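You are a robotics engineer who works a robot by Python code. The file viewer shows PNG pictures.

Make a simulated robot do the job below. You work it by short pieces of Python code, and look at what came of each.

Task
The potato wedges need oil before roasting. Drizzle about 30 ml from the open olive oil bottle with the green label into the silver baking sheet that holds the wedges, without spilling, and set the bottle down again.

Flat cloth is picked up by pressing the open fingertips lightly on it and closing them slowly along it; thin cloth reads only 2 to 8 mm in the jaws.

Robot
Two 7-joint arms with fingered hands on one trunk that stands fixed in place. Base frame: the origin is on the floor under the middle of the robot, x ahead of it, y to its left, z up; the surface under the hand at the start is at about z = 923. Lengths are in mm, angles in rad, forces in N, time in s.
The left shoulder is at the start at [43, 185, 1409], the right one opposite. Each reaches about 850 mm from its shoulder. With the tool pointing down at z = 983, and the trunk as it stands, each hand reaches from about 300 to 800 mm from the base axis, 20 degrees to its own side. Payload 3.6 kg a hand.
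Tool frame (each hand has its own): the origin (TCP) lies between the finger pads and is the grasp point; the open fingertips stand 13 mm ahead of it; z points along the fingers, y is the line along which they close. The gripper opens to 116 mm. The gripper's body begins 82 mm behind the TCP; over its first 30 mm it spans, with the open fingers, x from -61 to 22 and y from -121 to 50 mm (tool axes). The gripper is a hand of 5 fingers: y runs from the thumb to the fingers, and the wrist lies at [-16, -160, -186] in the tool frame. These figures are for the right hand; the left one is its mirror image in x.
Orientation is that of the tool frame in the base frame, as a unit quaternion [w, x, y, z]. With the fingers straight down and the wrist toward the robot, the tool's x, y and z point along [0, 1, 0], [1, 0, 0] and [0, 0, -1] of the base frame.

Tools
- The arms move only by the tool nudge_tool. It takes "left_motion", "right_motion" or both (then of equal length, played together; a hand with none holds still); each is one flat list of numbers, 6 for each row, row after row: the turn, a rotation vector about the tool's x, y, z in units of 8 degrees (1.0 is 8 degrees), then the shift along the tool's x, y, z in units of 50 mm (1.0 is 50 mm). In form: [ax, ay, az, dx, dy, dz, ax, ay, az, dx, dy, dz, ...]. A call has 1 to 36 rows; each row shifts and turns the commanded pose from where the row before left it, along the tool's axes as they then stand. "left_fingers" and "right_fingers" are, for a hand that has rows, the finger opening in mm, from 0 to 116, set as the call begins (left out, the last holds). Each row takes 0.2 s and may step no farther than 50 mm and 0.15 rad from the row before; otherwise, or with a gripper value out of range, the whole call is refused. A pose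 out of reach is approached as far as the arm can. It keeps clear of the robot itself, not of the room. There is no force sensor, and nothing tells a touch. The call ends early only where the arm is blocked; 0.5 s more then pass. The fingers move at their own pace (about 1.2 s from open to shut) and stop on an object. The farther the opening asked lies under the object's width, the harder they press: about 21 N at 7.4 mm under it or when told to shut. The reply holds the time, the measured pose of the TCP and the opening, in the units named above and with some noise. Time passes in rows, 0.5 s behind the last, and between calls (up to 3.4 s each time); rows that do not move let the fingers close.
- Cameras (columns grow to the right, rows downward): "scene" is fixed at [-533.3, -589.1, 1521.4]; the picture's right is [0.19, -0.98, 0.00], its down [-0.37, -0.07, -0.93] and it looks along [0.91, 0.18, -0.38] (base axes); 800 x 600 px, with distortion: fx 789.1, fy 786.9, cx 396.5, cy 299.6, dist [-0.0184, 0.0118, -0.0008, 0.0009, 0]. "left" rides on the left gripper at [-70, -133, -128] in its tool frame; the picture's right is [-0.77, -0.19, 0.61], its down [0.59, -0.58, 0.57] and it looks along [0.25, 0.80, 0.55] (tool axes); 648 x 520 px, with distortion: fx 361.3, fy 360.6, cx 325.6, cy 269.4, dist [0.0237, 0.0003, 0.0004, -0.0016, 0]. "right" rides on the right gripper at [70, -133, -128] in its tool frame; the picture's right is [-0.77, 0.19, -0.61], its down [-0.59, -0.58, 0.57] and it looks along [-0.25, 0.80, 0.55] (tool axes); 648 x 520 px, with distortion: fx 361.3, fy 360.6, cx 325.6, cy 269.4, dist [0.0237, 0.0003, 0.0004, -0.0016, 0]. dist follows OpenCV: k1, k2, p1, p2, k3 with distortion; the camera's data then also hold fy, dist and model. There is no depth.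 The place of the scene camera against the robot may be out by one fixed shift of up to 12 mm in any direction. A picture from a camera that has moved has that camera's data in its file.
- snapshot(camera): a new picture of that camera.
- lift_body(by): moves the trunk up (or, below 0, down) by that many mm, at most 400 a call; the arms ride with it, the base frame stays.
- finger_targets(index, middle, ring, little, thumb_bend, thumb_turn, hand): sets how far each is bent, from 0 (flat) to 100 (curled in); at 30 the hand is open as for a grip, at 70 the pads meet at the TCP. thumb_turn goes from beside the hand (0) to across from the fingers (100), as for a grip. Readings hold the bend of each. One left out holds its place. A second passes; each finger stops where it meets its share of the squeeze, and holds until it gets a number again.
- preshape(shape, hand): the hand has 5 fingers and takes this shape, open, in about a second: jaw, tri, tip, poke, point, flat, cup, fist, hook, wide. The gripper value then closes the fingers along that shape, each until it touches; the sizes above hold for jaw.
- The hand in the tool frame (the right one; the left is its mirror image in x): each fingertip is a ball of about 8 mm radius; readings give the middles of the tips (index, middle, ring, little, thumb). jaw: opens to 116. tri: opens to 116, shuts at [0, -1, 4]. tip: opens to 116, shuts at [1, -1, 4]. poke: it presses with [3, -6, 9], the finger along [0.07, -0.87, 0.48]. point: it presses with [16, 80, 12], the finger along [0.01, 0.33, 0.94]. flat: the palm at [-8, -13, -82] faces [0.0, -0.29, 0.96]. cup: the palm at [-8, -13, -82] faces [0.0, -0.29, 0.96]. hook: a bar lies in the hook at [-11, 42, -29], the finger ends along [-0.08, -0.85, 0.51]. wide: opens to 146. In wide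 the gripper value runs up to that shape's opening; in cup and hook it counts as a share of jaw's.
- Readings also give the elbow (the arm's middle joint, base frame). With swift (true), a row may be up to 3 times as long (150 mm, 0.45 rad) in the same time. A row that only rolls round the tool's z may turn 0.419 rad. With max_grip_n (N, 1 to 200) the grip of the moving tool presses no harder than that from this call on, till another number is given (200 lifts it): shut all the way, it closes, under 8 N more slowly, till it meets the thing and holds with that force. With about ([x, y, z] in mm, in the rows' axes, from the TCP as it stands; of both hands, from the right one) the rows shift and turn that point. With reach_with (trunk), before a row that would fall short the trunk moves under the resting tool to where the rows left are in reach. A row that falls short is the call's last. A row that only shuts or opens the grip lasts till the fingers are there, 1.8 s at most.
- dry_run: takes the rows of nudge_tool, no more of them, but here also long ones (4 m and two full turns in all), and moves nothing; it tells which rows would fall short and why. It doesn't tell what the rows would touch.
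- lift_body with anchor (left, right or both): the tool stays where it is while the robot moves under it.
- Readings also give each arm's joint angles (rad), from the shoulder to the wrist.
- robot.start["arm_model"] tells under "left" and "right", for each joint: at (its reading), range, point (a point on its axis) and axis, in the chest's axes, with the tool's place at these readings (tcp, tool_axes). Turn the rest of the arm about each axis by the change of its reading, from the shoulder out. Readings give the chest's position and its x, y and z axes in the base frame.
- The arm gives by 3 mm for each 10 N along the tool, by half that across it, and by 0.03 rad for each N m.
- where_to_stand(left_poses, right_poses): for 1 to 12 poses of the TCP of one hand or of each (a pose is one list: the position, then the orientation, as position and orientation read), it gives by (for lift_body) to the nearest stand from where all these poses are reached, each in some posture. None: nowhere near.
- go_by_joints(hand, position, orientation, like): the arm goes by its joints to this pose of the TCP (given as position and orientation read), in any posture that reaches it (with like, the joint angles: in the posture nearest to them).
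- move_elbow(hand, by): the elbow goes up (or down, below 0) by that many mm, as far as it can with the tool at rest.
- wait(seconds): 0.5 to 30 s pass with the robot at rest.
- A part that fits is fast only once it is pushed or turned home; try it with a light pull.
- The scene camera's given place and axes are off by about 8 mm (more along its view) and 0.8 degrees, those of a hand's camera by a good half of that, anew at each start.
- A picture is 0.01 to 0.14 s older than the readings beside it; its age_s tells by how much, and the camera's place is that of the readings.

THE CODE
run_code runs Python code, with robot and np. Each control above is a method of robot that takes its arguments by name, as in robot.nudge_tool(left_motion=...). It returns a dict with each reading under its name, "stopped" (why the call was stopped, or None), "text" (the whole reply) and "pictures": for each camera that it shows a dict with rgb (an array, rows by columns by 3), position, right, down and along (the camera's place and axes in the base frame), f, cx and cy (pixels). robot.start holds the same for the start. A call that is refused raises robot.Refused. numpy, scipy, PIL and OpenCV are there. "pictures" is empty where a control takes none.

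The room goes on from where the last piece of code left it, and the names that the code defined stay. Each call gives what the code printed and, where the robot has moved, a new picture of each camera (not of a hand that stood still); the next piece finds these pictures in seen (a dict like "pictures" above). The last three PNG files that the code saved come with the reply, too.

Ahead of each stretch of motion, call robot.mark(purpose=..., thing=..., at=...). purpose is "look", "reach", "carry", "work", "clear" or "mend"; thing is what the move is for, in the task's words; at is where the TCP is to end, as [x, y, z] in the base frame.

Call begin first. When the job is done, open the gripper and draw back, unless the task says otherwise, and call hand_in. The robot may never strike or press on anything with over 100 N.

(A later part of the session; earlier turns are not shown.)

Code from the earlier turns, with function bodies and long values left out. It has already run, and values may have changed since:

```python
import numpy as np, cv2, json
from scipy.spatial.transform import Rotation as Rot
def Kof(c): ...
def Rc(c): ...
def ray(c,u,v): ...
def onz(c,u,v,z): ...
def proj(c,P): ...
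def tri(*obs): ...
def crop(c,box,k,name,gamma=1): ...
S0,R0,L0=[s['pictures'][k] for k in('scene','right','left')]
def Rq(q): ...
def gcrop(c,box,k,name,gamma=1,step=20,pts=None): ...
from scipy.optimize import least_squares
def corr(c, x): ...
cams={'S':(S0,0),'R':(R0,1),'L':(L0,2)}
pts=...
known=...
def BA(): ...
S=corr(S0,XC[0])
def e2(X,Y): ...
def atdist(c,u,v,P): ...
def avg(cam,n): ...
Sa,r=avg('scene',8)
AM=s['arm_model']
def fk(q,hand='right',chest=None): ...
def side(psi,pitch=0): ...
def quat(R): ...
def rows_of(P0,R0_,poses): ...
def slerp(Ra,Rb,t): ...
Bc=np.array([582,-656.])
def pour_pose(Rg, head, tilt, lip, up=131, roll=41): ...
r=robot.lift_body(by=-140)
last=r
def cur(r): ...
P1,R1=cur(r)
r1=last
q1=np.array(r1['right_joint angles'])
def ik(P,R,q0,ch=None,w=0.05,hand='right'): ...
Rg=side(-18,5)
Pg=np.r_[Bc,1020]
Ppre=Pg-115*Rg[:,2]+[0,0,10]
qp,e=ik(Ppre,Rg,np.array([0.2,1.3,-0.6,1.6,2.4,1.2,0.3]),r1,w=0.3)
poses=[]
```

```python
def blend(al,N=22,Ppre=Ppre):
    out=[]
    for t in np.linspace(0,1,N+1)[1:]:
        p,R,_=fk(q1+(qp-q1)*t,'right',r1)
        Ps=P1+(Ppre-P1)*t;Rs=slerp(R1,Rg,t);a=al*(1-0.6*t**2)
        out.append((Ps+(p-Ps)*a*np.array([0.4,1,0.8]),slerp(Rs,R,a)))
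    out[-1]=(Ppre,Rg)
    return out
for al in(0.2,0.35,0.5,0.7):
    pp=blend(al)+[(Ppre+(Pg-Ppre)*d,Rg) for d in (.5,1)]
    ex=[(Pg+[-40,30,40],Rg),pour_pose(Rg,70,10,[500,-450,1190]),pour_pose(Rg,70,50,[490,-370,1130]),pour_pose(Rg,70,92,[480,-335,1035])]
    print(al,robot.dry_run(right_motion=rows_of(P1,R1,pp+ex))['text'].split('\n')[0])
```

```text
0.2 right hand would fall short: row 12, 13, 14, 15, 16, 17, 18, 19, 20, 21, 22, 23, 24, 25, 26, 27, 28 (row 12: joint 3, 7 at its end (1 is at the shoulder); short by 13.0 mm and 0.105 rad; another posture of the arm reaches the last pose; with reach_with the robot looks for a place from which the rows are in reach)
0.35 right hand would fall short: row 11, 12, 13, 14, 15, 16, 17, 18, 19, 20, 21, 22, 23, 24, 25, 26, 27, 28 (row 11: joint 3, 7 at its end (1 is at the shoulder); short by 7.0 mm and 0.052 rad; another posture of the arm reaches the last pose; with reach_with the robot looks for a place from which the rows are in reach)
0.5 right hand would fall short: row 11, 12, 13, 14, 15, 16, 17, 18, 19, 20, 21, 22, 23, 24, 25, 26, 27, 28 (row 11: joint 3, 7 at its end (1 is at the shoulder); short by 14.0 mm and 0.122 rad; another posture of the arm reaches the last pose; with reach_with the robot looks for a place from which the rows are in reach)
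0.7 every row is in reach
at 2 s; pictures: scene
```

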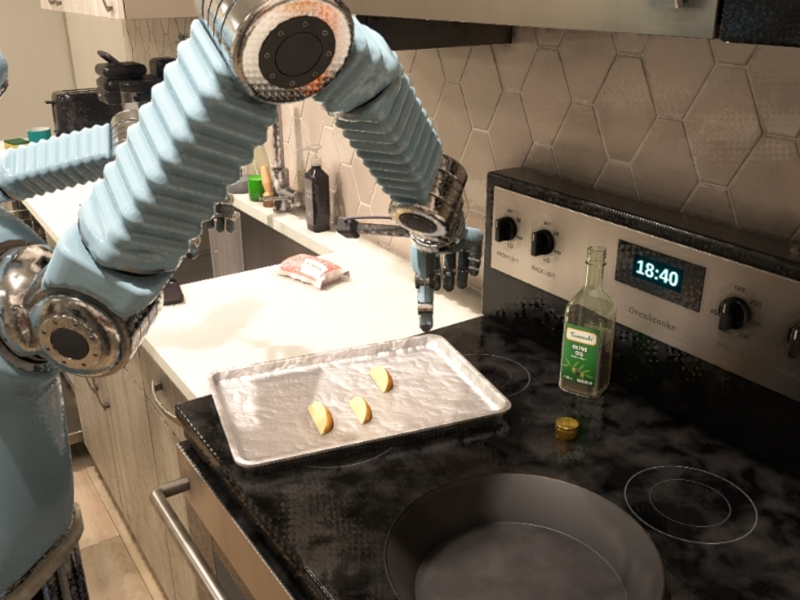

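```python
def blend(al,N=24):
    out=[]
    for t in np.linspace(0,1,N+1)[1:]:
        p,R,_=fk(q1+(qp-q1)*t,'right',r1)
        Ps=P1+(Ppre-P1)*t;Rs=slerp(R1,Rg,t);a=al*(1-0.75*t**2)
        out.append((Ps+(p-Ps)*a*np.array([0.4,1,0.8]),slerp(Rs,R,a)))
    out[-1]=(Ppre,Rg)
    return out
pp=blend(0.85)
rw=np.array(rows_of(P1,R1,pp)).reshape(-1,6)
print(np.linalg.norm(rw[:,:3],axis=1).max()*np.radians(8),np.linalg.norm(rw[:,3:],axis=1).max()*50)
box=np.array([[x,y,z] for x in(-61,24) for y in(-91,0,85) for z in(-132,12)])
for i,(p,R) in enumerate(pp):
    W=p+box@R.T; cam=p+R@[70,-133,-128]
    print(i,p,'minz',W[:,2].min().round(),'bottle',np.linalg.norm(W[:,:2]-Bc,axis=1).min().round(),'cam',cam)
print(robot.dry_run(right_motion=rows_of(P1,R1,pp+[(Pg,Rg)]+ex))['text'].split('\n')[0])
```

```text
0.11683581768219764 22.859732001994807
0 [ 407.  -428.4 1122.7] minz 1101.0 bottle 183.0 cam [ 267.2 -372.  1250.2]
1 [ 413.5 -413.3 1122.4] minz 1092.0 bottle 186.0 cam [ 267.1 -369.8 1247.5]
2 [ 420.  -400.2 1124.1] minz 1084.0 bottle 189.0 cam [ 266.8 -368.2 1244.5]
3 [ 426.3 -389.7 1127.6] minz 1078.0 bottle 190.0 cam [ 266.3 -367.4 1241.1]
4 [ 432.4 -382.1 1132.4] minz 1073.0 bottle 189.0 cam [ 265.9 -367.2 1237.4]
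5 [ 438.2 -378.  1138.1] minz 1071.0 bottle 186.0 cam [ 265.5 -367.9 1233.2]
6 [ 443.7 -377.5 1144.1] minz 1069.0 bottle 181.0 cam [ 265.4 -369.2 1228.5]
7 [ 448.9 -380.8 1150.1] minz 1068.0 bottle 176.0 cam [ 265.8 -371.2 1223.3]
8 [ 453.5 -387.8 1155.4] minz 1068.0 bottle 171.0 cam [ 266.7 -373.7 1217.6]
9 [ 457.7 -398.2 1159.5] minz 1067.0 bottle 167.0 cam [ 268.5 -376.8 1211.5]
10 [ 461.4 -411.8 1162. ] minz 1066.0 bottle 165.0 cam [ 271.3 -380.4 1205.1]
11 [ 464.5 -428.  1162.6] minz 1065.0 bottle 158.0 cam [ 275.4 -384.4 1198.4]
12 [ 467.1 -446.4 1161. ] minz 1062.0 bottle 137.0 cam [ 280.8 -388.8 1191.6]
13 [ 469.1 -466.3 1157. ] minz 1058.0 bottle 116.0 cam [ 287.6 -393.6 1184.6]
14 [ 470.5 -486.9 1150.6] minz 1053.0 bottle 99.0 cam [ 295.9 -398.9 1177.5]
15 [ 471.5 -507.7 1142. ] minz 1046.0 bottle 88.0 cam [ 305.5 -404.6 1170.4]
16 [ 472.  -527.8 1131.2] minz 1038.0 bottle 84.0 cam [ 316.3 -410.8 1163.2]
17 [ 472.2 -546.8 1118.8] minz 1029.0 bottle 88.0 cam [ 328.  -417.2 1156.1]
18 [ 472.1 -564.2 1105.1] minz 1020.0 bottle 90.0 cam [ 340.3 -424.  1149.1]
19 [ 471.9 -579.6 1090.8] minz 1009.0 bottle 95.0 cam [ 352.8 -430.8 1142.2]
20 [ 471.7 -592.8 1076.5] minz 1000.0 bottle 104.0 cam [ 365.2 -437.5 1135.7]
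21 [ 471.7 -603.9 1062.8] minz 991.0 bottle 109.0 cam [ 377.1 -444.1 1129.8]
22 [ 472.1 -613.  1050.4] minz 983.0 bottle 104.0 cam [ 388.3 -450.5 1124.8]
23 [ 473.  -620.6 1040. ] minz 978.0 bottle 101.0 cam [ 398.7 -456.6 1120.9]
every row is in reach
at 2 s; pictures: scene
```

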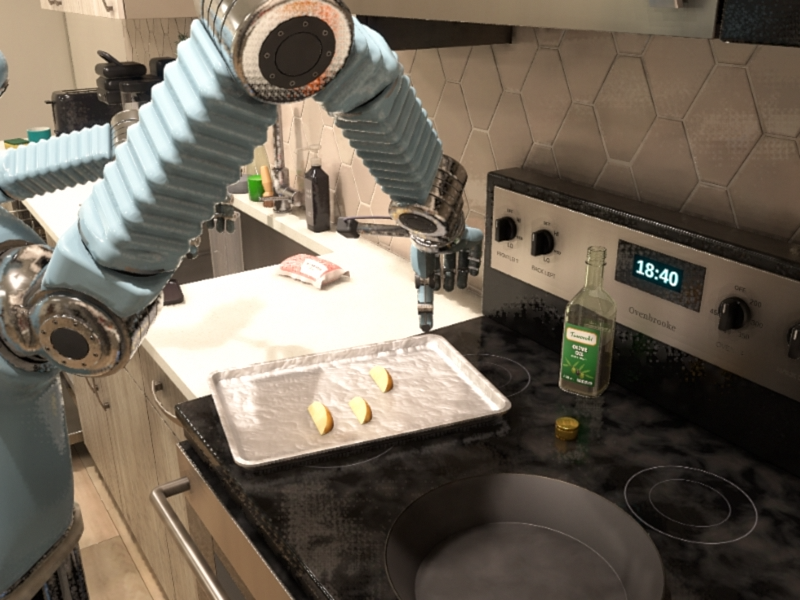

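```python
robot.mark(purpose='reach',thing='olive oil bottle with the green label',at=[float(v) for v in Ppre])
r2=robot.nudge_tool(right_motion=rows_of(P1,R1,pp),right_fingers=86);print(r2['text'])
Pcmd,Rcmd=Ppre.copy(),Rg.copy()
```

```text
time_s: 8.3
left_position: [597.8, -45.1, 1124.0]
left_orientation: [0.0, 0.707, 0.707, 0.0]
left_opening: 116.1
left_shape: jaw
left_bend: [30.0, 30.0, 30.0, 30.0, 30.0, 98.0]
left_fingertips: [[-8.8, 65.6, 5.5], [9.9, 66.2, 5.3], [27.7, 65.9, 0.0], [43.8, 66.0, -20.0], [-0.4, -67.0, 4.4]]
left_joint angles: [1.463, 0.546, -0.99, 1.707, 0.693, -1.635, 1.281]
left_elbow: [367.5, 246.3, 1237.3]
right_position: [472.1, -618.1, 1038.5]
right_orientation: [0.106, 0.728, -0.116, 0.667]
right_opening: 85.3
right_shape: jaw
right_bend: [40.0, 40.0, 40.0, 40.0, 41.0, 99.0]
right_fingertips: [[8.9, 51.8, 4.9], [-9.6, 51.2, 4.0], [-28.5, 52.3, 0.5], [-44.2, 54.2, -17.1], [0.3, -51.3, 4.1]]
right_joint angles: [0.218, 1.354, -0.635, 1.782, 2.868, 1.56, 0.346]
right_elbow: [94.4, -490.7, 1164.2]
right joints allow a turn about the tool's z of: [0.0, -4.363]
trunk travel left (down, up): [-436.0, 326.0]
chest position: [18.5, -1.1, 1242.3]
chest axes: [[0.9983, -0.0001, -0.0588], [0.0001, 1.0, 0.0005], [0.0588, -0.0005, 0.9983]]
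at 8 s; pictures: scene, right
```

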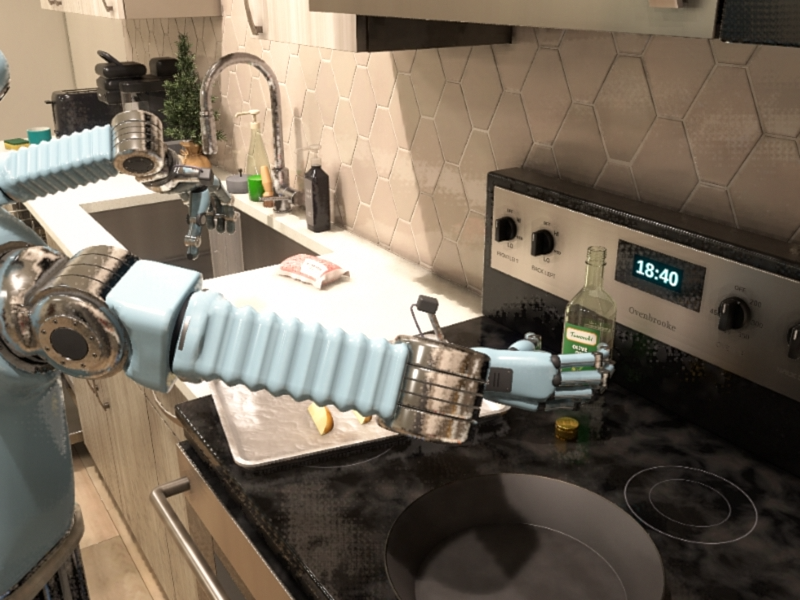

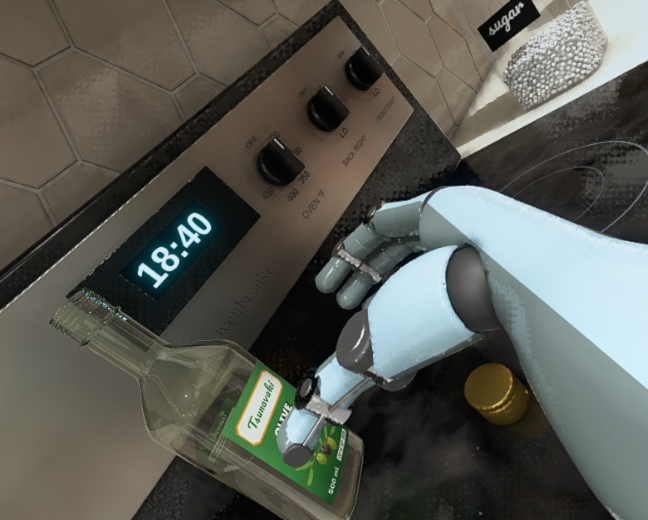

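```python
R2,_=avg('right',6);S2,rr=avg('scene',4)
print({k:v for k,v in R2.items() if k in('position','right','down','along')})
gcrop(R2,(30,270,390,520),4,'a.png',0.6)
gcrop(R2,(40,0,540,340),3,'b.png',0.7)
P2,Rr2=cur(r2);T2=[P2+Rr2@np.array(t) for t in r2['right_fingertips']]
gcrop(S2,(490,230,640,450),7,'c.png',0.7,pts=proj(S,T2))
```

```text
{'position': array([ 399.5, -454.4, 1118.4]), 'right': array([-0.7,  0. , -0.7]), 'down': array([ 0.7,  0.4, -0.6]), 'along': array([ 0.3, -0.9, -0.3])}
at 8 s; pictures: a.png, b.png, c.png
```

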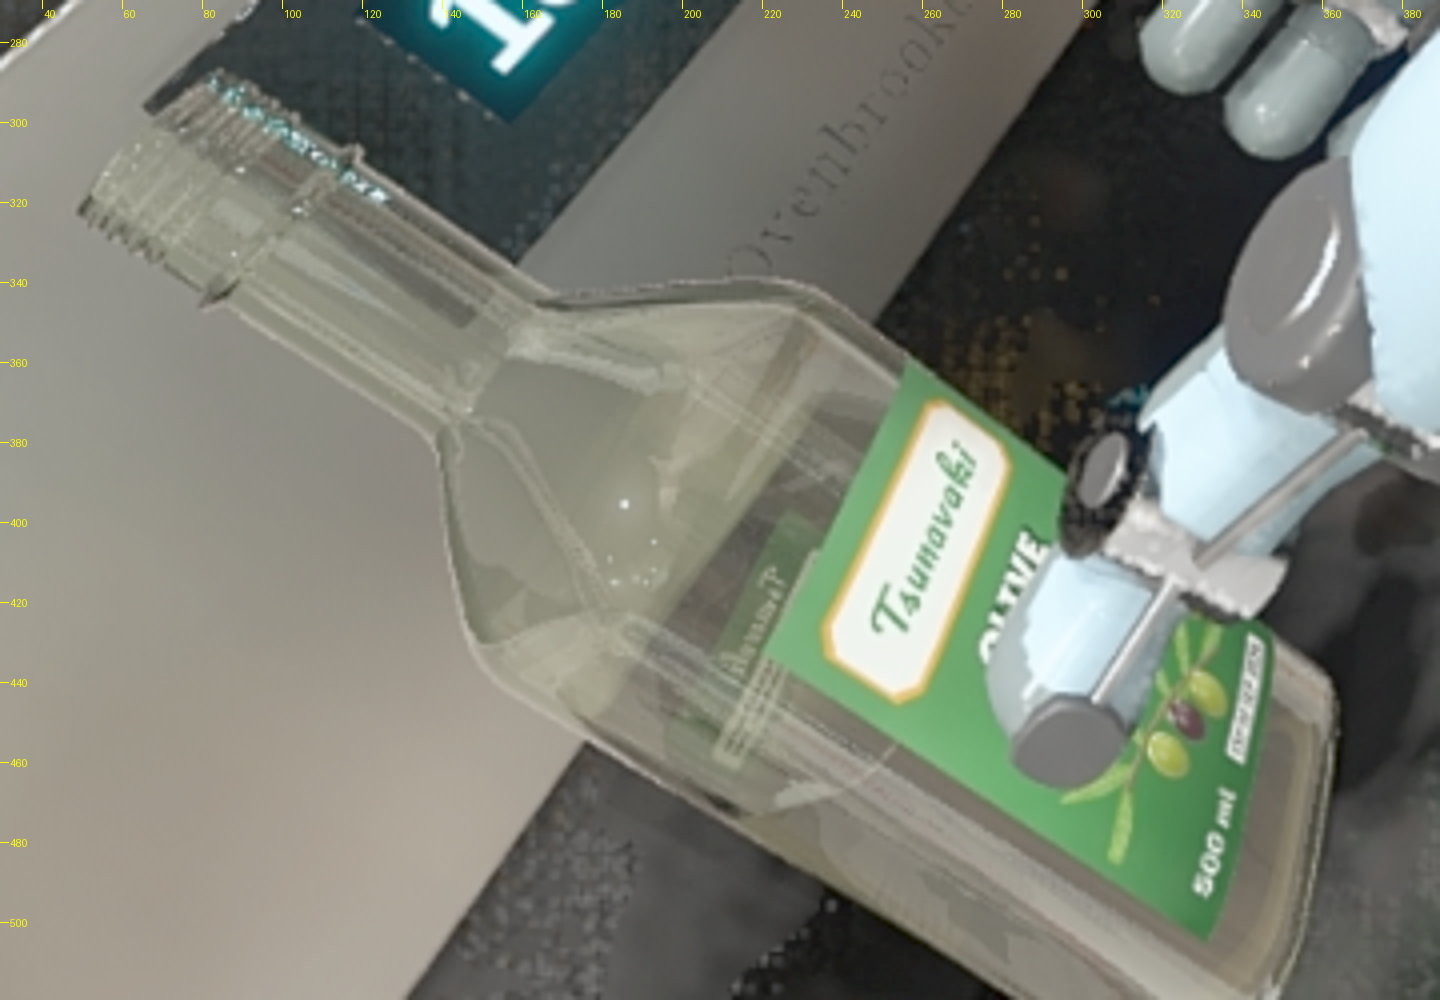

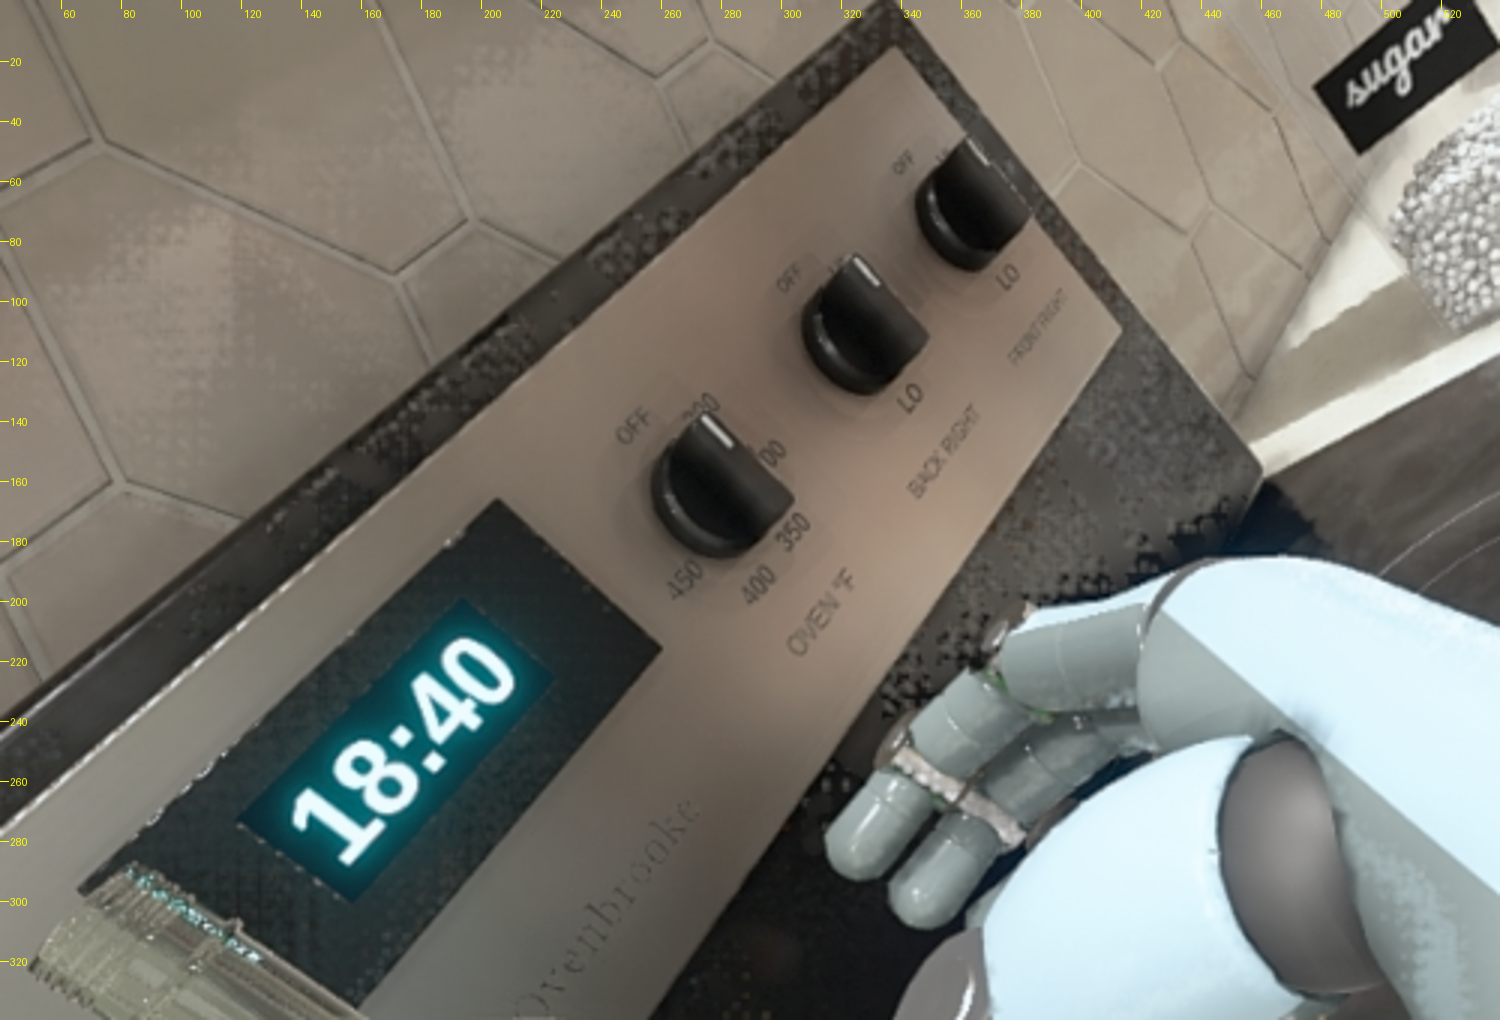

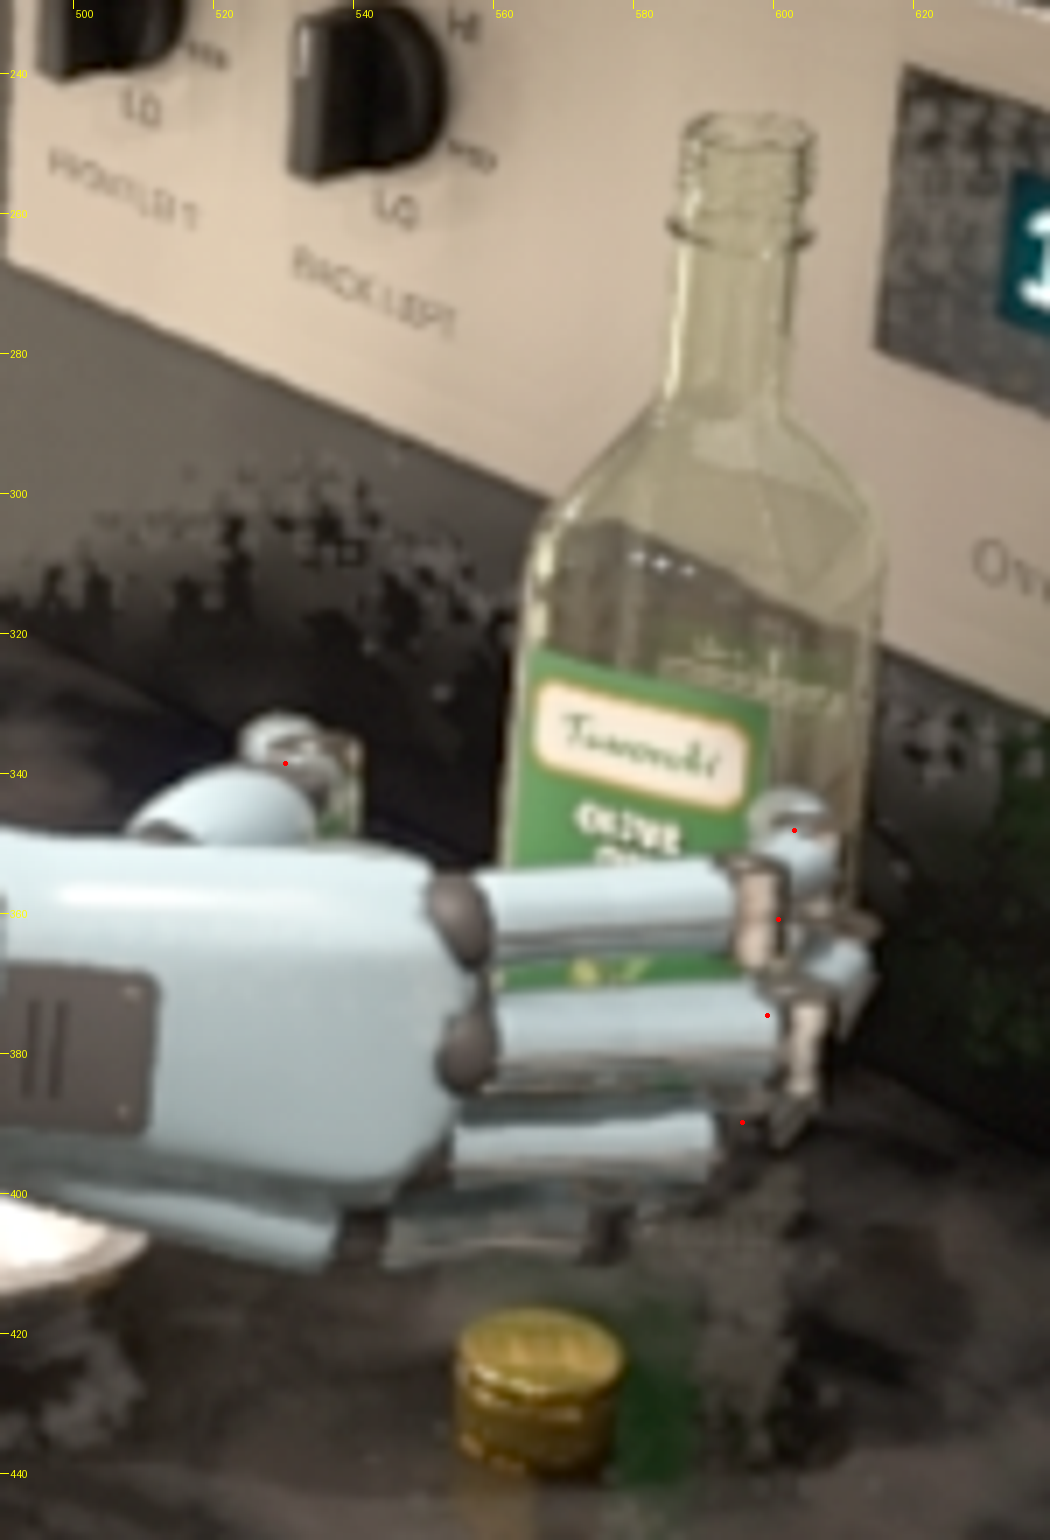

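```python
cams['R2']=(R2,1)
pts['dLR']['R2']=(260.2,215.5);pts['dUR']['R2']=(205.2,165.5);pts['col']['R2']=(167.5,243.8)
pts.update({'dUL':dict(S=(618.7,238.5),R2=(65.3,296.3)),
'iUL':dict(S=(634.7,253.9),R2=(118.5,273.8)),'iUR':dict(S=(682.7,269.5),R2=(194.8,198.5)),'iLR':dict(S=(679.9,291.9),R2=(224.8,225.2)),'iLL':dict(S=(631.9,275.1),R2=(156.8,301.2)),
'lUL':dict(S=(565.8,322.4),R2=(220.8,432.5)),'lUR':dict(S=(599.5,329.9),R2=(256.5,359.5)),'lLL':dict(S=(561.4,378.9),R2=(332,505)),'lLR':dict(S=(593.5,386.4),R2=(347.8,427)),
'ring':dict(S=(595.5,262),R2=(99.5,325.8)),'mouth':dict(S=(596.6,248),R2=(66.5,305))})
known+=[('R2',T2[0],(325.8,281.5),2),('R2',T2[1],(347.5,297.5),2),('S',T2[0],(602.5,347.5),1.5)]
XC,PP,o=BA()
print(np.degrees(XC[:,:3]).round(2).tolist(),XC[:,3:]); print(np.abs(o.fun).max(),np.sqrt((o.fun**2).mean()))
for n,p in PP.items(): print(n,p)
S=corr(S0,XC[0]);C2=corr(R2,XC[1])
pan=np.array([PP[k] for k in('pUL','pLL','dLR','dUR','dUL','col','iUL','iUR','iLR','iLL')])
u,sv,vt=np.linalg.svd(pan[:,:2]-pan[:,:2].mean(0));nw=vt[1]*np.sign(vt[1][0]);print(nw.round(4).tolist(),pan[:,:2]@nw,'bottle',PP['ring'][:2]@nw)
d=(PP['lUR']+PP['lLR']-PP['lUL']-PP['lLL'])/2;print(d,np.degrees(np.arctan2(d[0],-d[1])))
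```

```text
[[0.4, 0.35, -0.15], [0.12, -0.24, 0.61], [0.27, -0.33, 0.16]] [[-3.6  3.8 -4.1]
 [-0.7 -3.7  0.6]
 [-1.   4.6 -1.4]]
3.0204691947704987 0.5680676103507719
wAn [ 494.6 -354.9  927.5]
wAf [ 554.9 -317.6  927.4]
wBn [ 398.3 -343.6  928. ]
wBf [ 451.6 -310.2  928. ]
pUL [ 796.7 -487.  1182.5]
pLL [ 801.4 -486.3 1031.4]
dLR [ 494.9 -791.5 1096.3]
dUR [ 494.9 -791.1 1160. ]
sink [1145.8  -93.9  919.9]
bf1 [ 980.8 -173.4  935.6]
bf2 [ 914.8 -129.8  915.9]
sBL [ 833.7 -474.7  920.8]
col [ 547.2 -735.9 1135.8]
dUL [ 600.3 -686.1 1160.1]
iUL [ 577.  -708.2 1146.5]
iUR [ 515.3 -766.7 1146.9]
iLR [ 516.1 -767.2 1114.2]
iLL [ 576.7 -708.  1113.5]
lUL [ 560.9 -619.7 1037.9]
lUR [ 538.8 -667.7 1038.8]
lLL [ 561.8 -620.6  942.3]
lLR [ 537.9 -667.3  946.2]
ring [ 577.2 -655.1 1129.8]
mouth [ 577.3 -654.7 1151.3]
[0.7056, -0.7086] [907.2 910.1 910.  909.8 909.8 907.5 909.  906.9 907.8 908.6] bottle 871.466651468586
[-23.  -47.3   2.4] -25.915145805360346
at 8 s; pictures: none, as the robot has not moved
```

```python
for k,z in(('lUL',1038.3),('lUR',1038.3),('lLL',943),('lLR',943)): print(k,onz(C2,*pts[k]['R2'],z))
def a4(X,Y): return (30+X/4-.5,270+Y/4-.5)
def s8(X,Y): return (545+X/8-.5,235+Y/8-.5)
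def section(a,rc,n=12):
    o=[]
    for k,(sx,sy) in enumerate([(1,1),(-1,1),(-1,-1),(1,-1)]):
        for t in np.linspace(0,np.pi/2,n)+k*np.pi/2: o.append([sx*(a-rc)+rc*np.cos(t),sy*(a-rc)+rc*np.sin(t)])
    return np.array(o)
def ring3(x,a,rc,z):
    c,s_=np.cos(x[2]),np.sin(x[2]);p=section(a,rc)@np.array([[c,s_],[-s_,c]])+x[:2]
    return np.c_[p,np.full(len(p),z)]
from scipy.spatial import ConvexHull
def hd(uv,q):
    h=ConvexHull(uv).equations; return (np.array(q)@h[:,:2].T+h[:,2]).max(1)
silR=[a4(*p) for p in[(540,715),(590,743),(700,806),(800,870),(900,928),(1000,987),(860,323),(900,352),(1000,423),(1060,467),(1300,652),(1339,720),(1335,800),(1320,880),(1295,960)]]
silS=[s8(*p) for p in[(161,620),(150,750),(135,900),(120,1060),(108,1200),(571,620),(560,750),(545,900),(530,1060),(518,1180),(150,1255),(260,1284),(370,1303),(470,1258)]]
def res(x):
    P=np.r_[ring3(x,x[3],x[4],x[5]+3),ring3(x,x[3]-2,x[4]-2,x[5]),ring3(x,x[3],x[4],1058)]
    lab=[(PP[k][:2]-x[:2])@[np.cos(x[2]),np.sin(x[2])]+x[3]+.3 for k in('lUL','lUR','lLL','lLR')]
    return np.r_[hd(proj(C2,P),silR)/1.0,hd(proj(S,P),silS)/0.5,np.array(lab)/1.5,(x[:2]-PP['ring'][:2])/1]
ob=least_squares(res,[577,-655,np.radians(-23),30,8,924]);xb=ob.x;print(xb,np.degrees(xb[2]),ob.fun)
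# neck and shoulder
def axz(c,uv,B=xb[:2]):
    o,d=ray(c,*uv);t=(B-o[:2])@d[:2]/(d[:2]@d[:2]);p=o+t*d;return round(p[2]-xb[5],1),round(float(np.linalg.norm(p[:2]-B)),1)
for n,p in dict(mouthL=(76,212),mouthR=(220,72),ringL=(200,305),ringR=(360,145),neckL=(240,308),neckR=(400,193),nbL=(435,445),nbR=(545,292),shL=(462,630),shL2=(490,680),shR=(770,278),shR2=(820,292),innL=(245,290),innR=(395,203),innbL=(445,428),innbR=(535,310)).items(): print(n,axz(C2,a4(*p)))
ov=np.r_[ring3(xb,xb[3],xb[4],xb[5]+3),ring3(xb,xb[3],xb[4],1058),ring3(xb,xb[3]-2.5,xb[4]-2.5,1015)]
gcrop(R2,(30,270,390,520),4,'a.png',0.6,pts=proj(C2,ov))
gcrop(Sa,(545,235,635,410),8,'b.png',0.6,pts=proj(S,ov))
```

```text
lUL [ 560.2 -619.  1038.3]
lUR [ 539.4 -668.5 1038.3]
lLL [ 561.2 -620.   943. ]
lLR [ 540.4 -671.1  943. ]
[ 577.9 -655.2   -0.4   31.5    9.5  922.7] -23.72167395621445 [ 0.4 -0.  -0.6  0.3 -0.1 -0.2 -0.4 -0.2  0.7  0.9 -0.1 -0.6  1.9  1.7 -1.1 -0.3 -0.3  0.3  0.7  0.7 -1.6 -0.7 -0.3  0.5  0.8  0.7 -0.2 -3.3  1.8  1.3  0.7
  2.1  0.   0.7 -0.1]
mouthL (np.float64(228.5), 12.6)
mouthR (np.float64(228.7), 13.6)
ringL (np.float64(207.4), 14.4)
ringR (np.float64(206.8), 16.3)
neckL (np.float64(203.0), 11.9)
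neckR (np.float64(197.4), 13.8)
nbL (np.float64(167.6), 13.5)
nbR (np.float64(169.9), 13.9)
shL (np.float64(146.7), 32.7)
shL2 (np.float64(138.6), 36.4)
shR (np.float64(141.9), 36.6)
shR2 (np.float64(133.3), 39.8)
innL (np.float64(204.3), 9.5)
innR (np.float64(197.0), 12.2)
innbL (np.float64(168.1), 10.8)
innbR (np.float64(169.2), 10.8)
at 8 s; pictures: a.png, b.png
```

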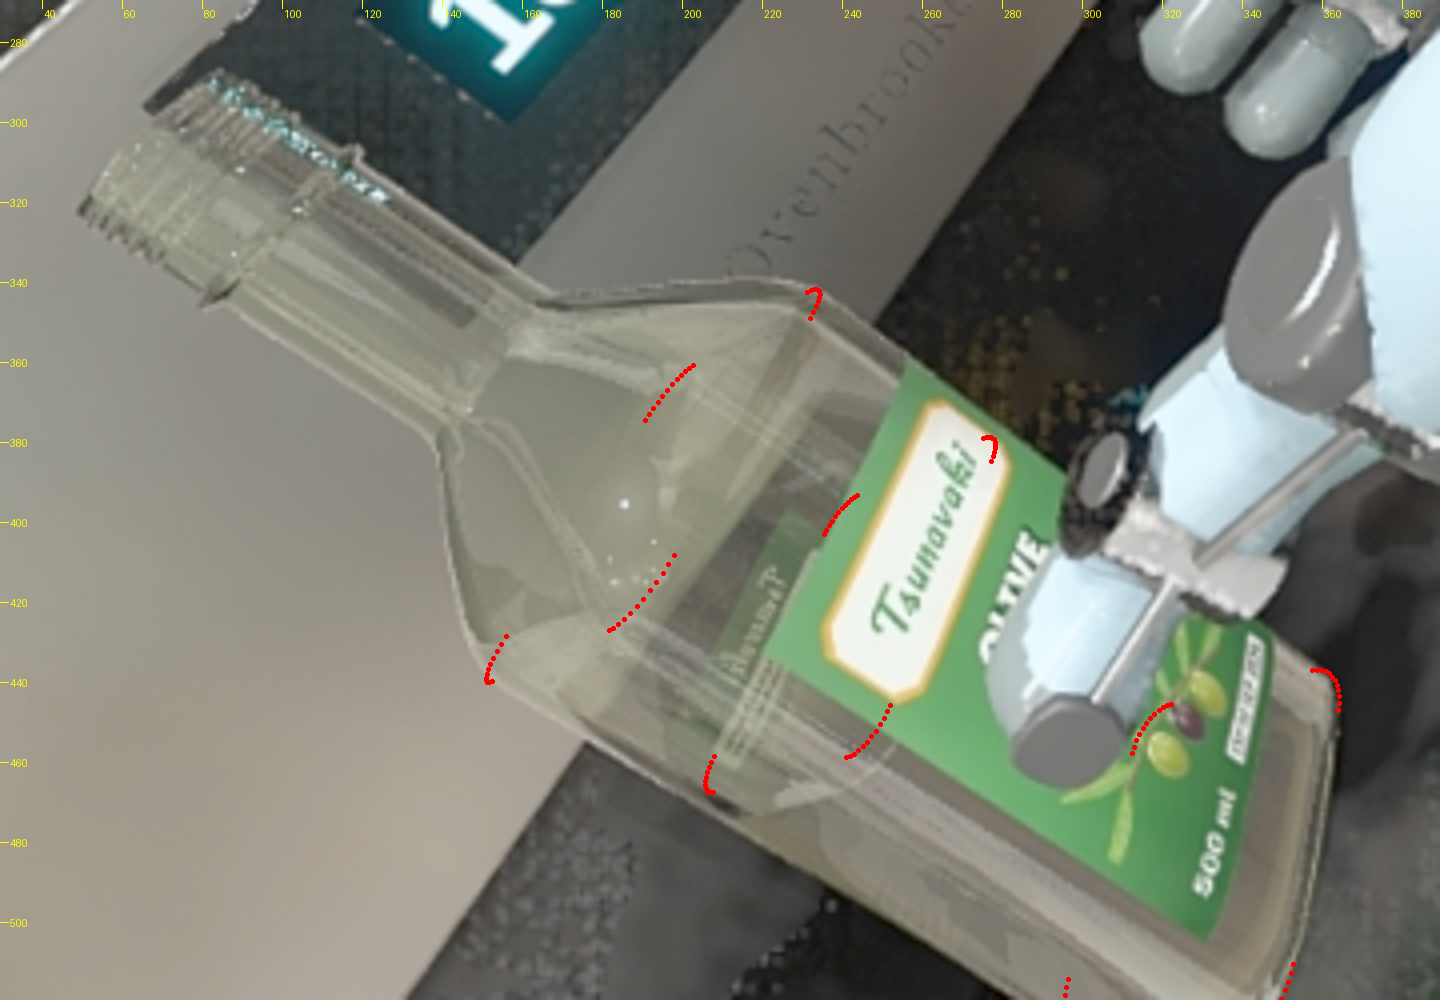

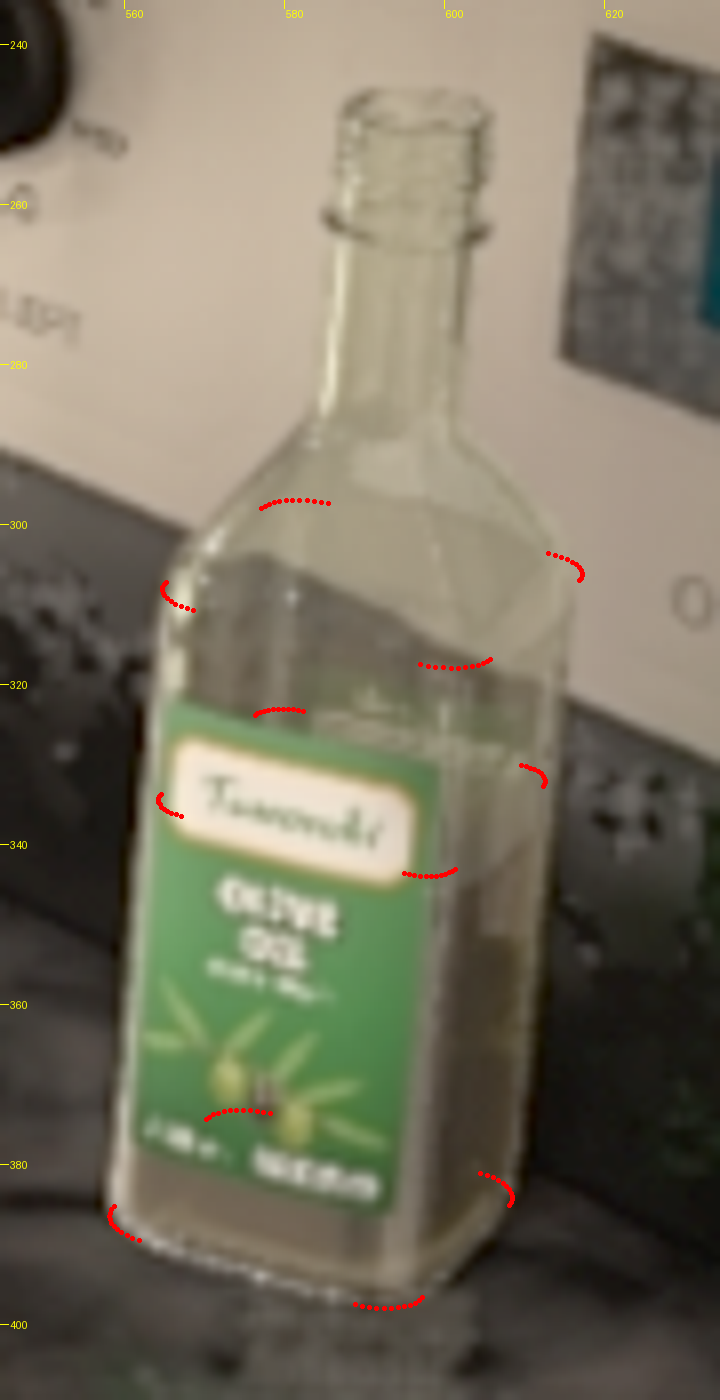

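```python
def lvl_onwall(c,uv,xb,a=29,rc=7):
    # first hit of the ray with the inner wall prism
    o,d=ray(c,*uv);ts=np.arange(50,1400,0.1);p=o+ts[:,None]*d
    cc,ss=np.cos(xb[2]),np.sin(xb[2]);q=(p[:,:2]-xb[:2])@np.array([[cc,-ss],[ss,cc]])
    e=np.maximum(np.abs(q)-(a-rc),0);ins=np.linalg.norm(e,axis=1)<rc
    if not ins.any(): return None
    i=ins.argmax();return q[i],round(p[i,2]-xb[5],1)
for p in[(897,745),(875,770),(850,788),(800,806),(770,815)]: print(lvl_onwall(C2,a4(*p),xb))
for p in[(460,895),(495,872),(520,853)]: print(lvl_onwall(S,s8(*p),xb))
print(robot.dry_run(right_motion=[0.]*6)['text']);print(np.array(T2))
Bc=np.array([577.7,-655.])
Rg=side(-23,3);Pg=np.r_[Bc,1019]-2*Rg[:,2]-2*Rg[:,1]
tips=np.array([Pg+Rg@np.array(t) for t in r2['right_fingertips']]);print(tips,909-tips[:,:2]@nw-9)
ap=[]
for t in [0.1,0.25,0.42,0.58,0.72,0.83,0.91,0.965,1.0]:
    w=min(1,t/0.58);w=w*w*(3-2*w)
    line=Pg-Rg[:,2]*113*(1-t); off=Pcmd-(Pg-Rg[:,2]*113)
    ap.append((line+off*(1-w),slerp(Rcmd,Rg,w)))
print(np.array([p for p,_ in ap]))
print(robot.dry_run(right_motion=rows_of(Pcmd,Rcmd,ap))['text'])
```

```text
(array([-27.8,  25.8]), np.float64(88.1))
(array([-23.3,  28.8]), np.float64(87.7))
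(array([-12.3,  29. ]), np.float64(85.1))
(array([ 6., 29.]), np.float64(83.5))
(array([17.1, 29. ]), np.float64(83.0))
(array([-17.8, -29. ]), np.float64(85.5))
(array([  0., -29.]), np.float64(83.1))
(array([ 13., -29.]), np.float64(82.0))
every row is in reach
right fingertips at the last pose, as now bent (base frame): [[462.0, -670.0, 1047.0], [460.0, -670.0, 1028.0], [454.0, -669.0, 1011.0], [436.0, -665.0, 996.0], [492.0, -573.0, 1038.0]]
[[ 461.4 -669.1 1046.9]
 [ 459.2 -667.7 1028.6]
 [ 454.  -667.2 1010. ]
 [ 435.4 -663.1  995.9]
 [ 491.9 -570.6 1038.5]]
[[ 561.3 -702.2 1027.7]
 [ 559.9 -700.9 1009.3]
 [ 555.3 -700.1  990.6]
 [ 537.6 -694.7  975.9]
 [ 600.5 -606.8 1019.2]] [ 6.4  8.3 12.1 28.4 46.3]
[[ 483.4 -624.  1038.2]
 [ 498.9 -626.7 1032.6]
 [ 516.4 -629.1 1025.3]
 [ 533.  -633.9 1021.6]
 [ 547.6 -640.  1020.8]
 [ 559.  -644.9 1020.1]
 [ 567.3 -648.4 1019.6]
 [ 573.  -650.8 1019.3]
 [ 576.6 -652.4 1019.1]]
every row is in reach
right fingertips at the last pose, as now bent (base frame): [[561.0, -701.0, 1026.0], [559.0, -700.0, 1007.0], [554.0, -699.0, 990.0], [537.0, -694.0, 974.0], [600.0, -607.0, 1017.0]]
at 8 s; pictures: scene
```

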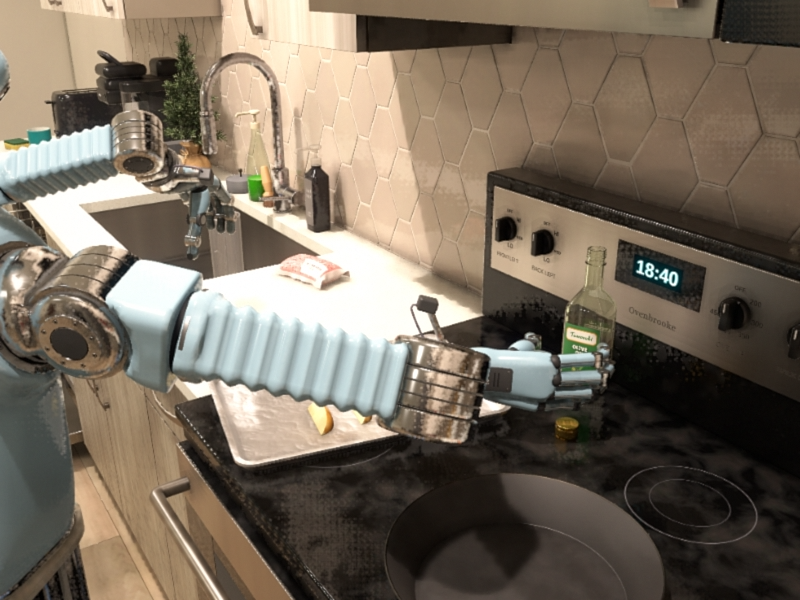

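```python
robot.mark(purpose='reach',thing='olive oil bottle with the green label',at=[float(v) for v in Pg])
r3=robot.nudge_tool(right_motion=rows_of(Pcmd,Rcmd,ap));print(r3['text'],r3['stopped'])
Pcmd,Rcmd=ap[-1]
R3,_=avg('right',4);C3=corr(R3,XC[1])
P3,Rr3=cur(r3);print(Rr3.T@(np.r_[Bc,P3[2]]-P3),np.degrees(Rot.from_matrix(Rg.T@Rr3).as_rotvec()))
ov=np.r_[ring3(xb,xb[3],xb[4],xb[5]+3),ring3(xb,xb[3],xb[4],1058),ring3(xb,13,13,1151.3),[PP[k] for k in('lUL','lUR','lLL','lLR')]]
gcrop(R3,(0,80,520,520),3,'a.png',0.6,pts=proj(C3,ov))
```

```text
time_s: 11.1
left_position: [598.0, -45.0, 1124.0]
left_orientation: [0.0, 0.707, 0.707, 0.0]
left_opening: 116.1
left_shape: jaw
left_bend: [30.0, 30.0, 30.0, 30.0, 30.0, 98.0]
left_fingertips: [[-8.8, 65.6, 5.5], [9.9, 66.2, 5.3], [27.7, 65.9, 0.0], [43.8, 66.0, -20.0], [-0.4, -67.0, 4.4]]
left_joint angles: [1.461, 0.546, -0.991, 1.707, 0.689, -1.634, 1.281]
left_elbow: [364.3, 242.9, 1240.2]
right_position: [574.8, -653.2, 1017.8]
right_orientation: [0.135, 0.71, -0.146, 0.675]
right_opening: 86.5
right_shape: jaw
right_bend: [40.0, 40.0, 40.0, 40.0, 40.0, 99.0]
right_fingertips: [[8.9, 51.8, 4.9], [-9.6, 51.2, 4.0], [-28.5, 52.3, 0.5], [-44.2, 54.2, -17.1], [0.2, -52.2, 4.6]]
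right_joint angles: [0.464, 0.874, -0.342, 1.154, 2.52, 1.251, 0.093]
right_elbow: [184.7, -412.9, 1066.2]
right joints allow a turn about the tool's z of: [2.443, -0.873]
trunk travel left (down, up): [-436.0, 326.0]
chest position: [17.3, -1.6, 1243.7]
chest axes: [[0.9983, 0.0001, -0.0582], [0.0, 1.0, 0.0005], [0.0582, -0.0005, 0.9983]] None
[0.2 0.5 3.4] [0.1 0.  0.3]
at 11 s; pictures: scene, right, a.png
```

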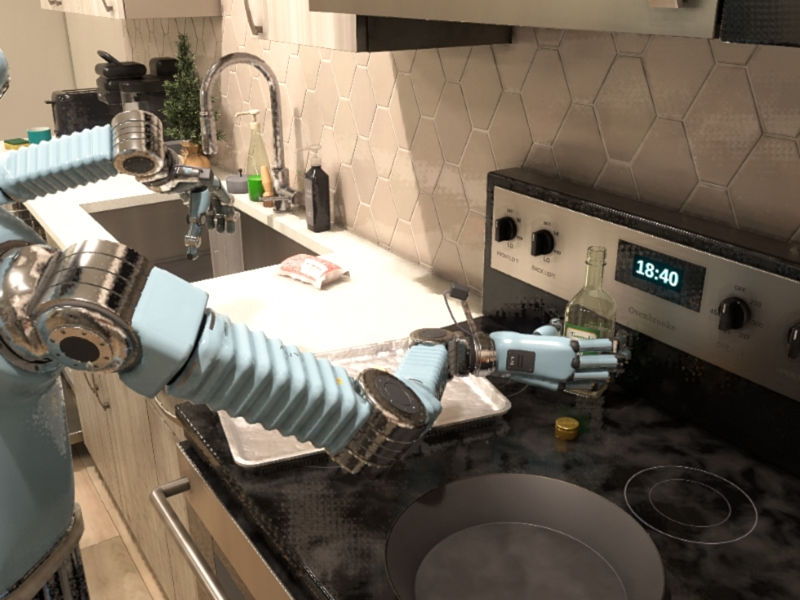

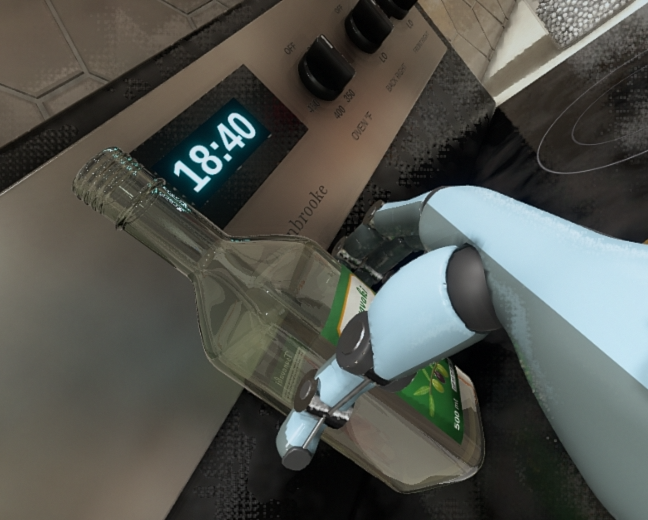

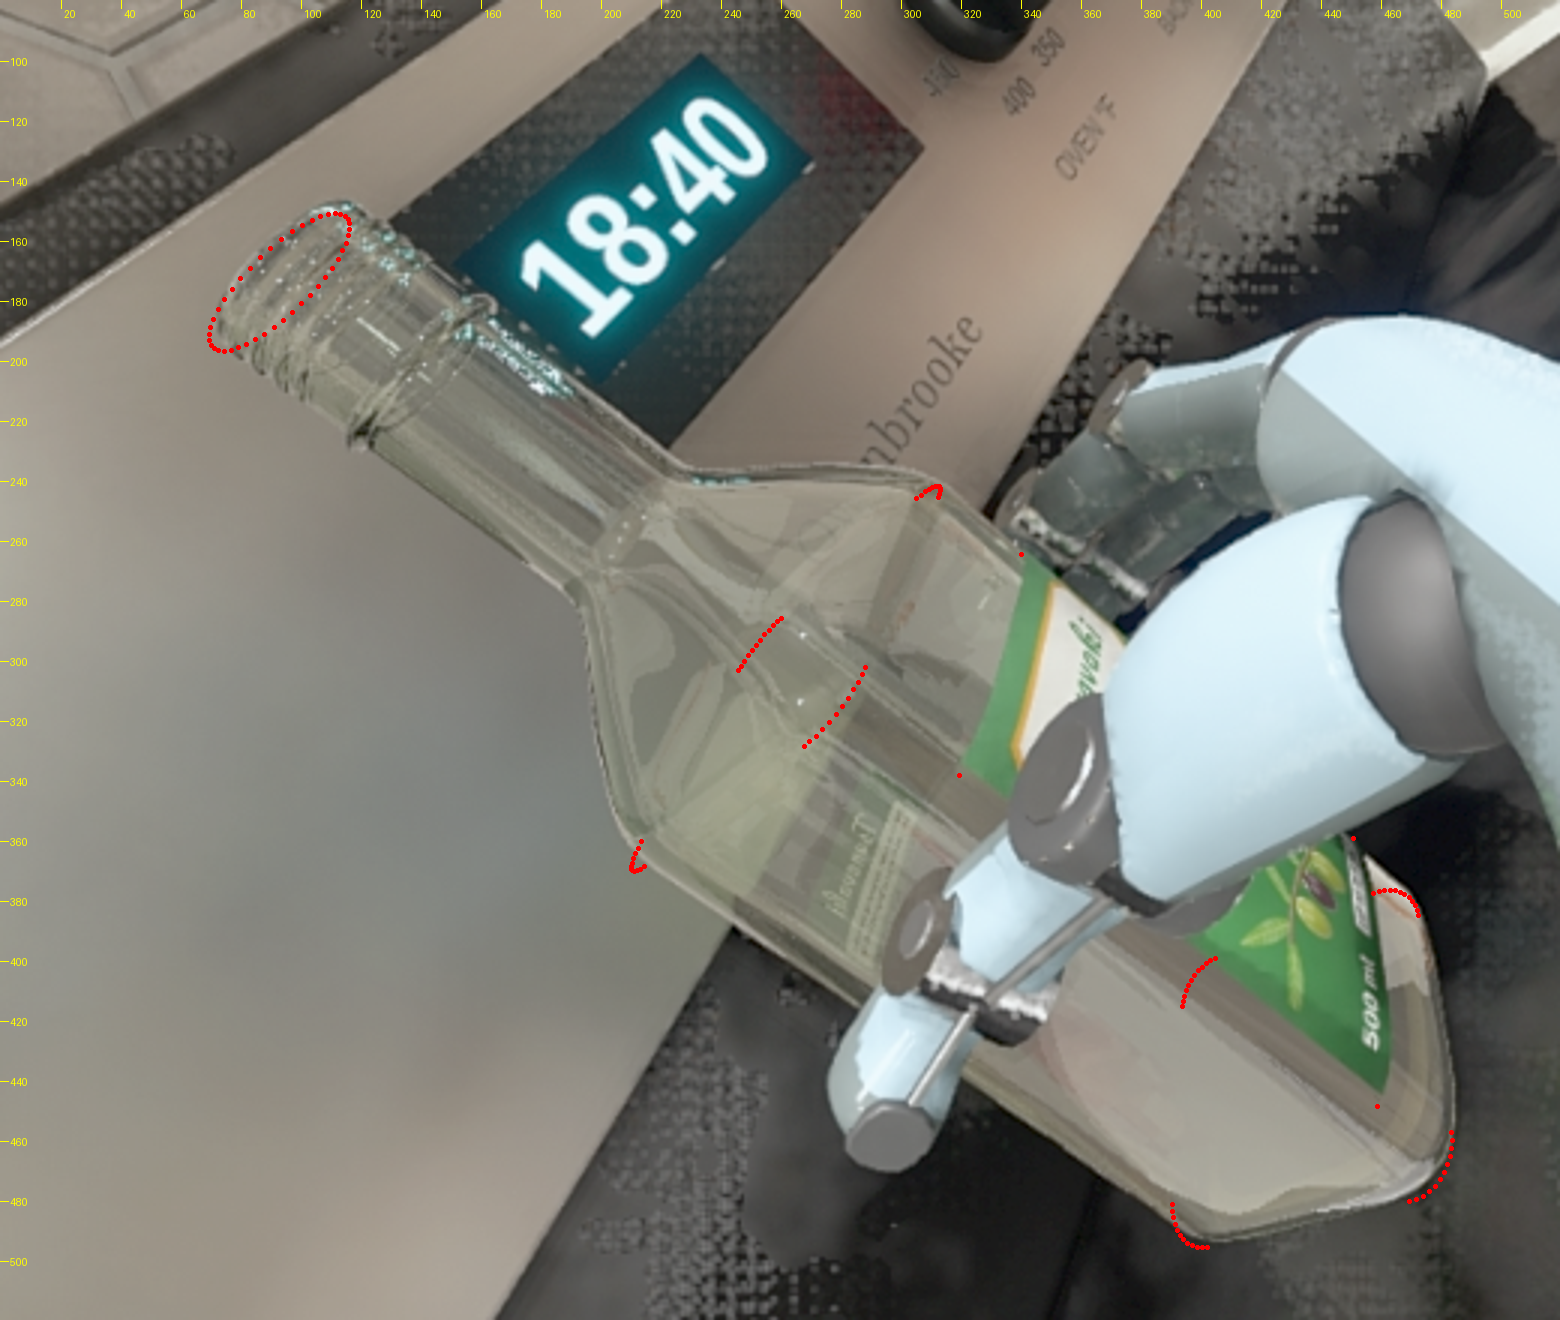

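```python
r4=robot.nudge_tool(right_motion=[0.]*6,right_fingers=40);print(r4['text'],r4['stopped'])
R4,_=avg('right',4);C4=corr(R4,XC[1]);S4,_=avg('scene',4)
gcrop(R4,(0,80,520,520),3,'a.png',0.6,pts=proj(C4,ov))
gcrop(S4,(520,235,650,410),8,'b.png',0.6,pts=proj(S,ov))
```

```text
time_s: 12.4
left_position: [597.8, -44.7, 1124.0]
left_orientation: [0.0, 0.707, 0.707, 0.0]
left_opening: 116.1
left_shape: jaw
left_bend: [30.0, 30.0, 30.0, 30.0, 30.0, 98.0]
left_fingertips: [[-8.8, 65.6, 5.5], [9.9, 66.2, 5.3], [27.7, 65.9, 0.0], [43.8, 66.0, -20.0], [-0.4, -67.0, 4.4]]
left_joint angles: [1.461, 0.546, -0.991, 1.707, 0.689, -1.634, 1.283]
left_elbow: [364.3, 242.9, 1240.2]
right_position: [574.7, -652.7, 1017.9]
right_orientation: [0.137, 0.71, -0.144, 0.675]
right_opening: 79.9
right_shape: jaw
right_bend: [49.0, 48.0, 49.0, 52.0, 42.0, 99.0]
right_fingertips: [[7.4, 38.7, 5.1], [-10.0, 39.0, 4.8], [-28.6, 38.9, -0.1], [-43.6, 37.4, -15.7], [-0.8, -46.3, 5.9]]
right_joint angles: [0.466, 0.873, -0.344, 1.15, 2.515, 1.253, 0.094]
right_elbow: [183.5, -409.4, 1067.3]
right joints allow a turn about the tool's z of: [2.443, -0.873]
trunk travel left (down, up): [-436.0, 326.0]
chest position: [17.1, -1.3, 1243.7]
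chest axes: [[0.9983, 0.0001, -0.0581], [-0.0001, 1.0, 0.0002], [0.0581, -0.0002, 0.9983]] None
at 12 s; pictures: scene, right, a.png, b.png
```

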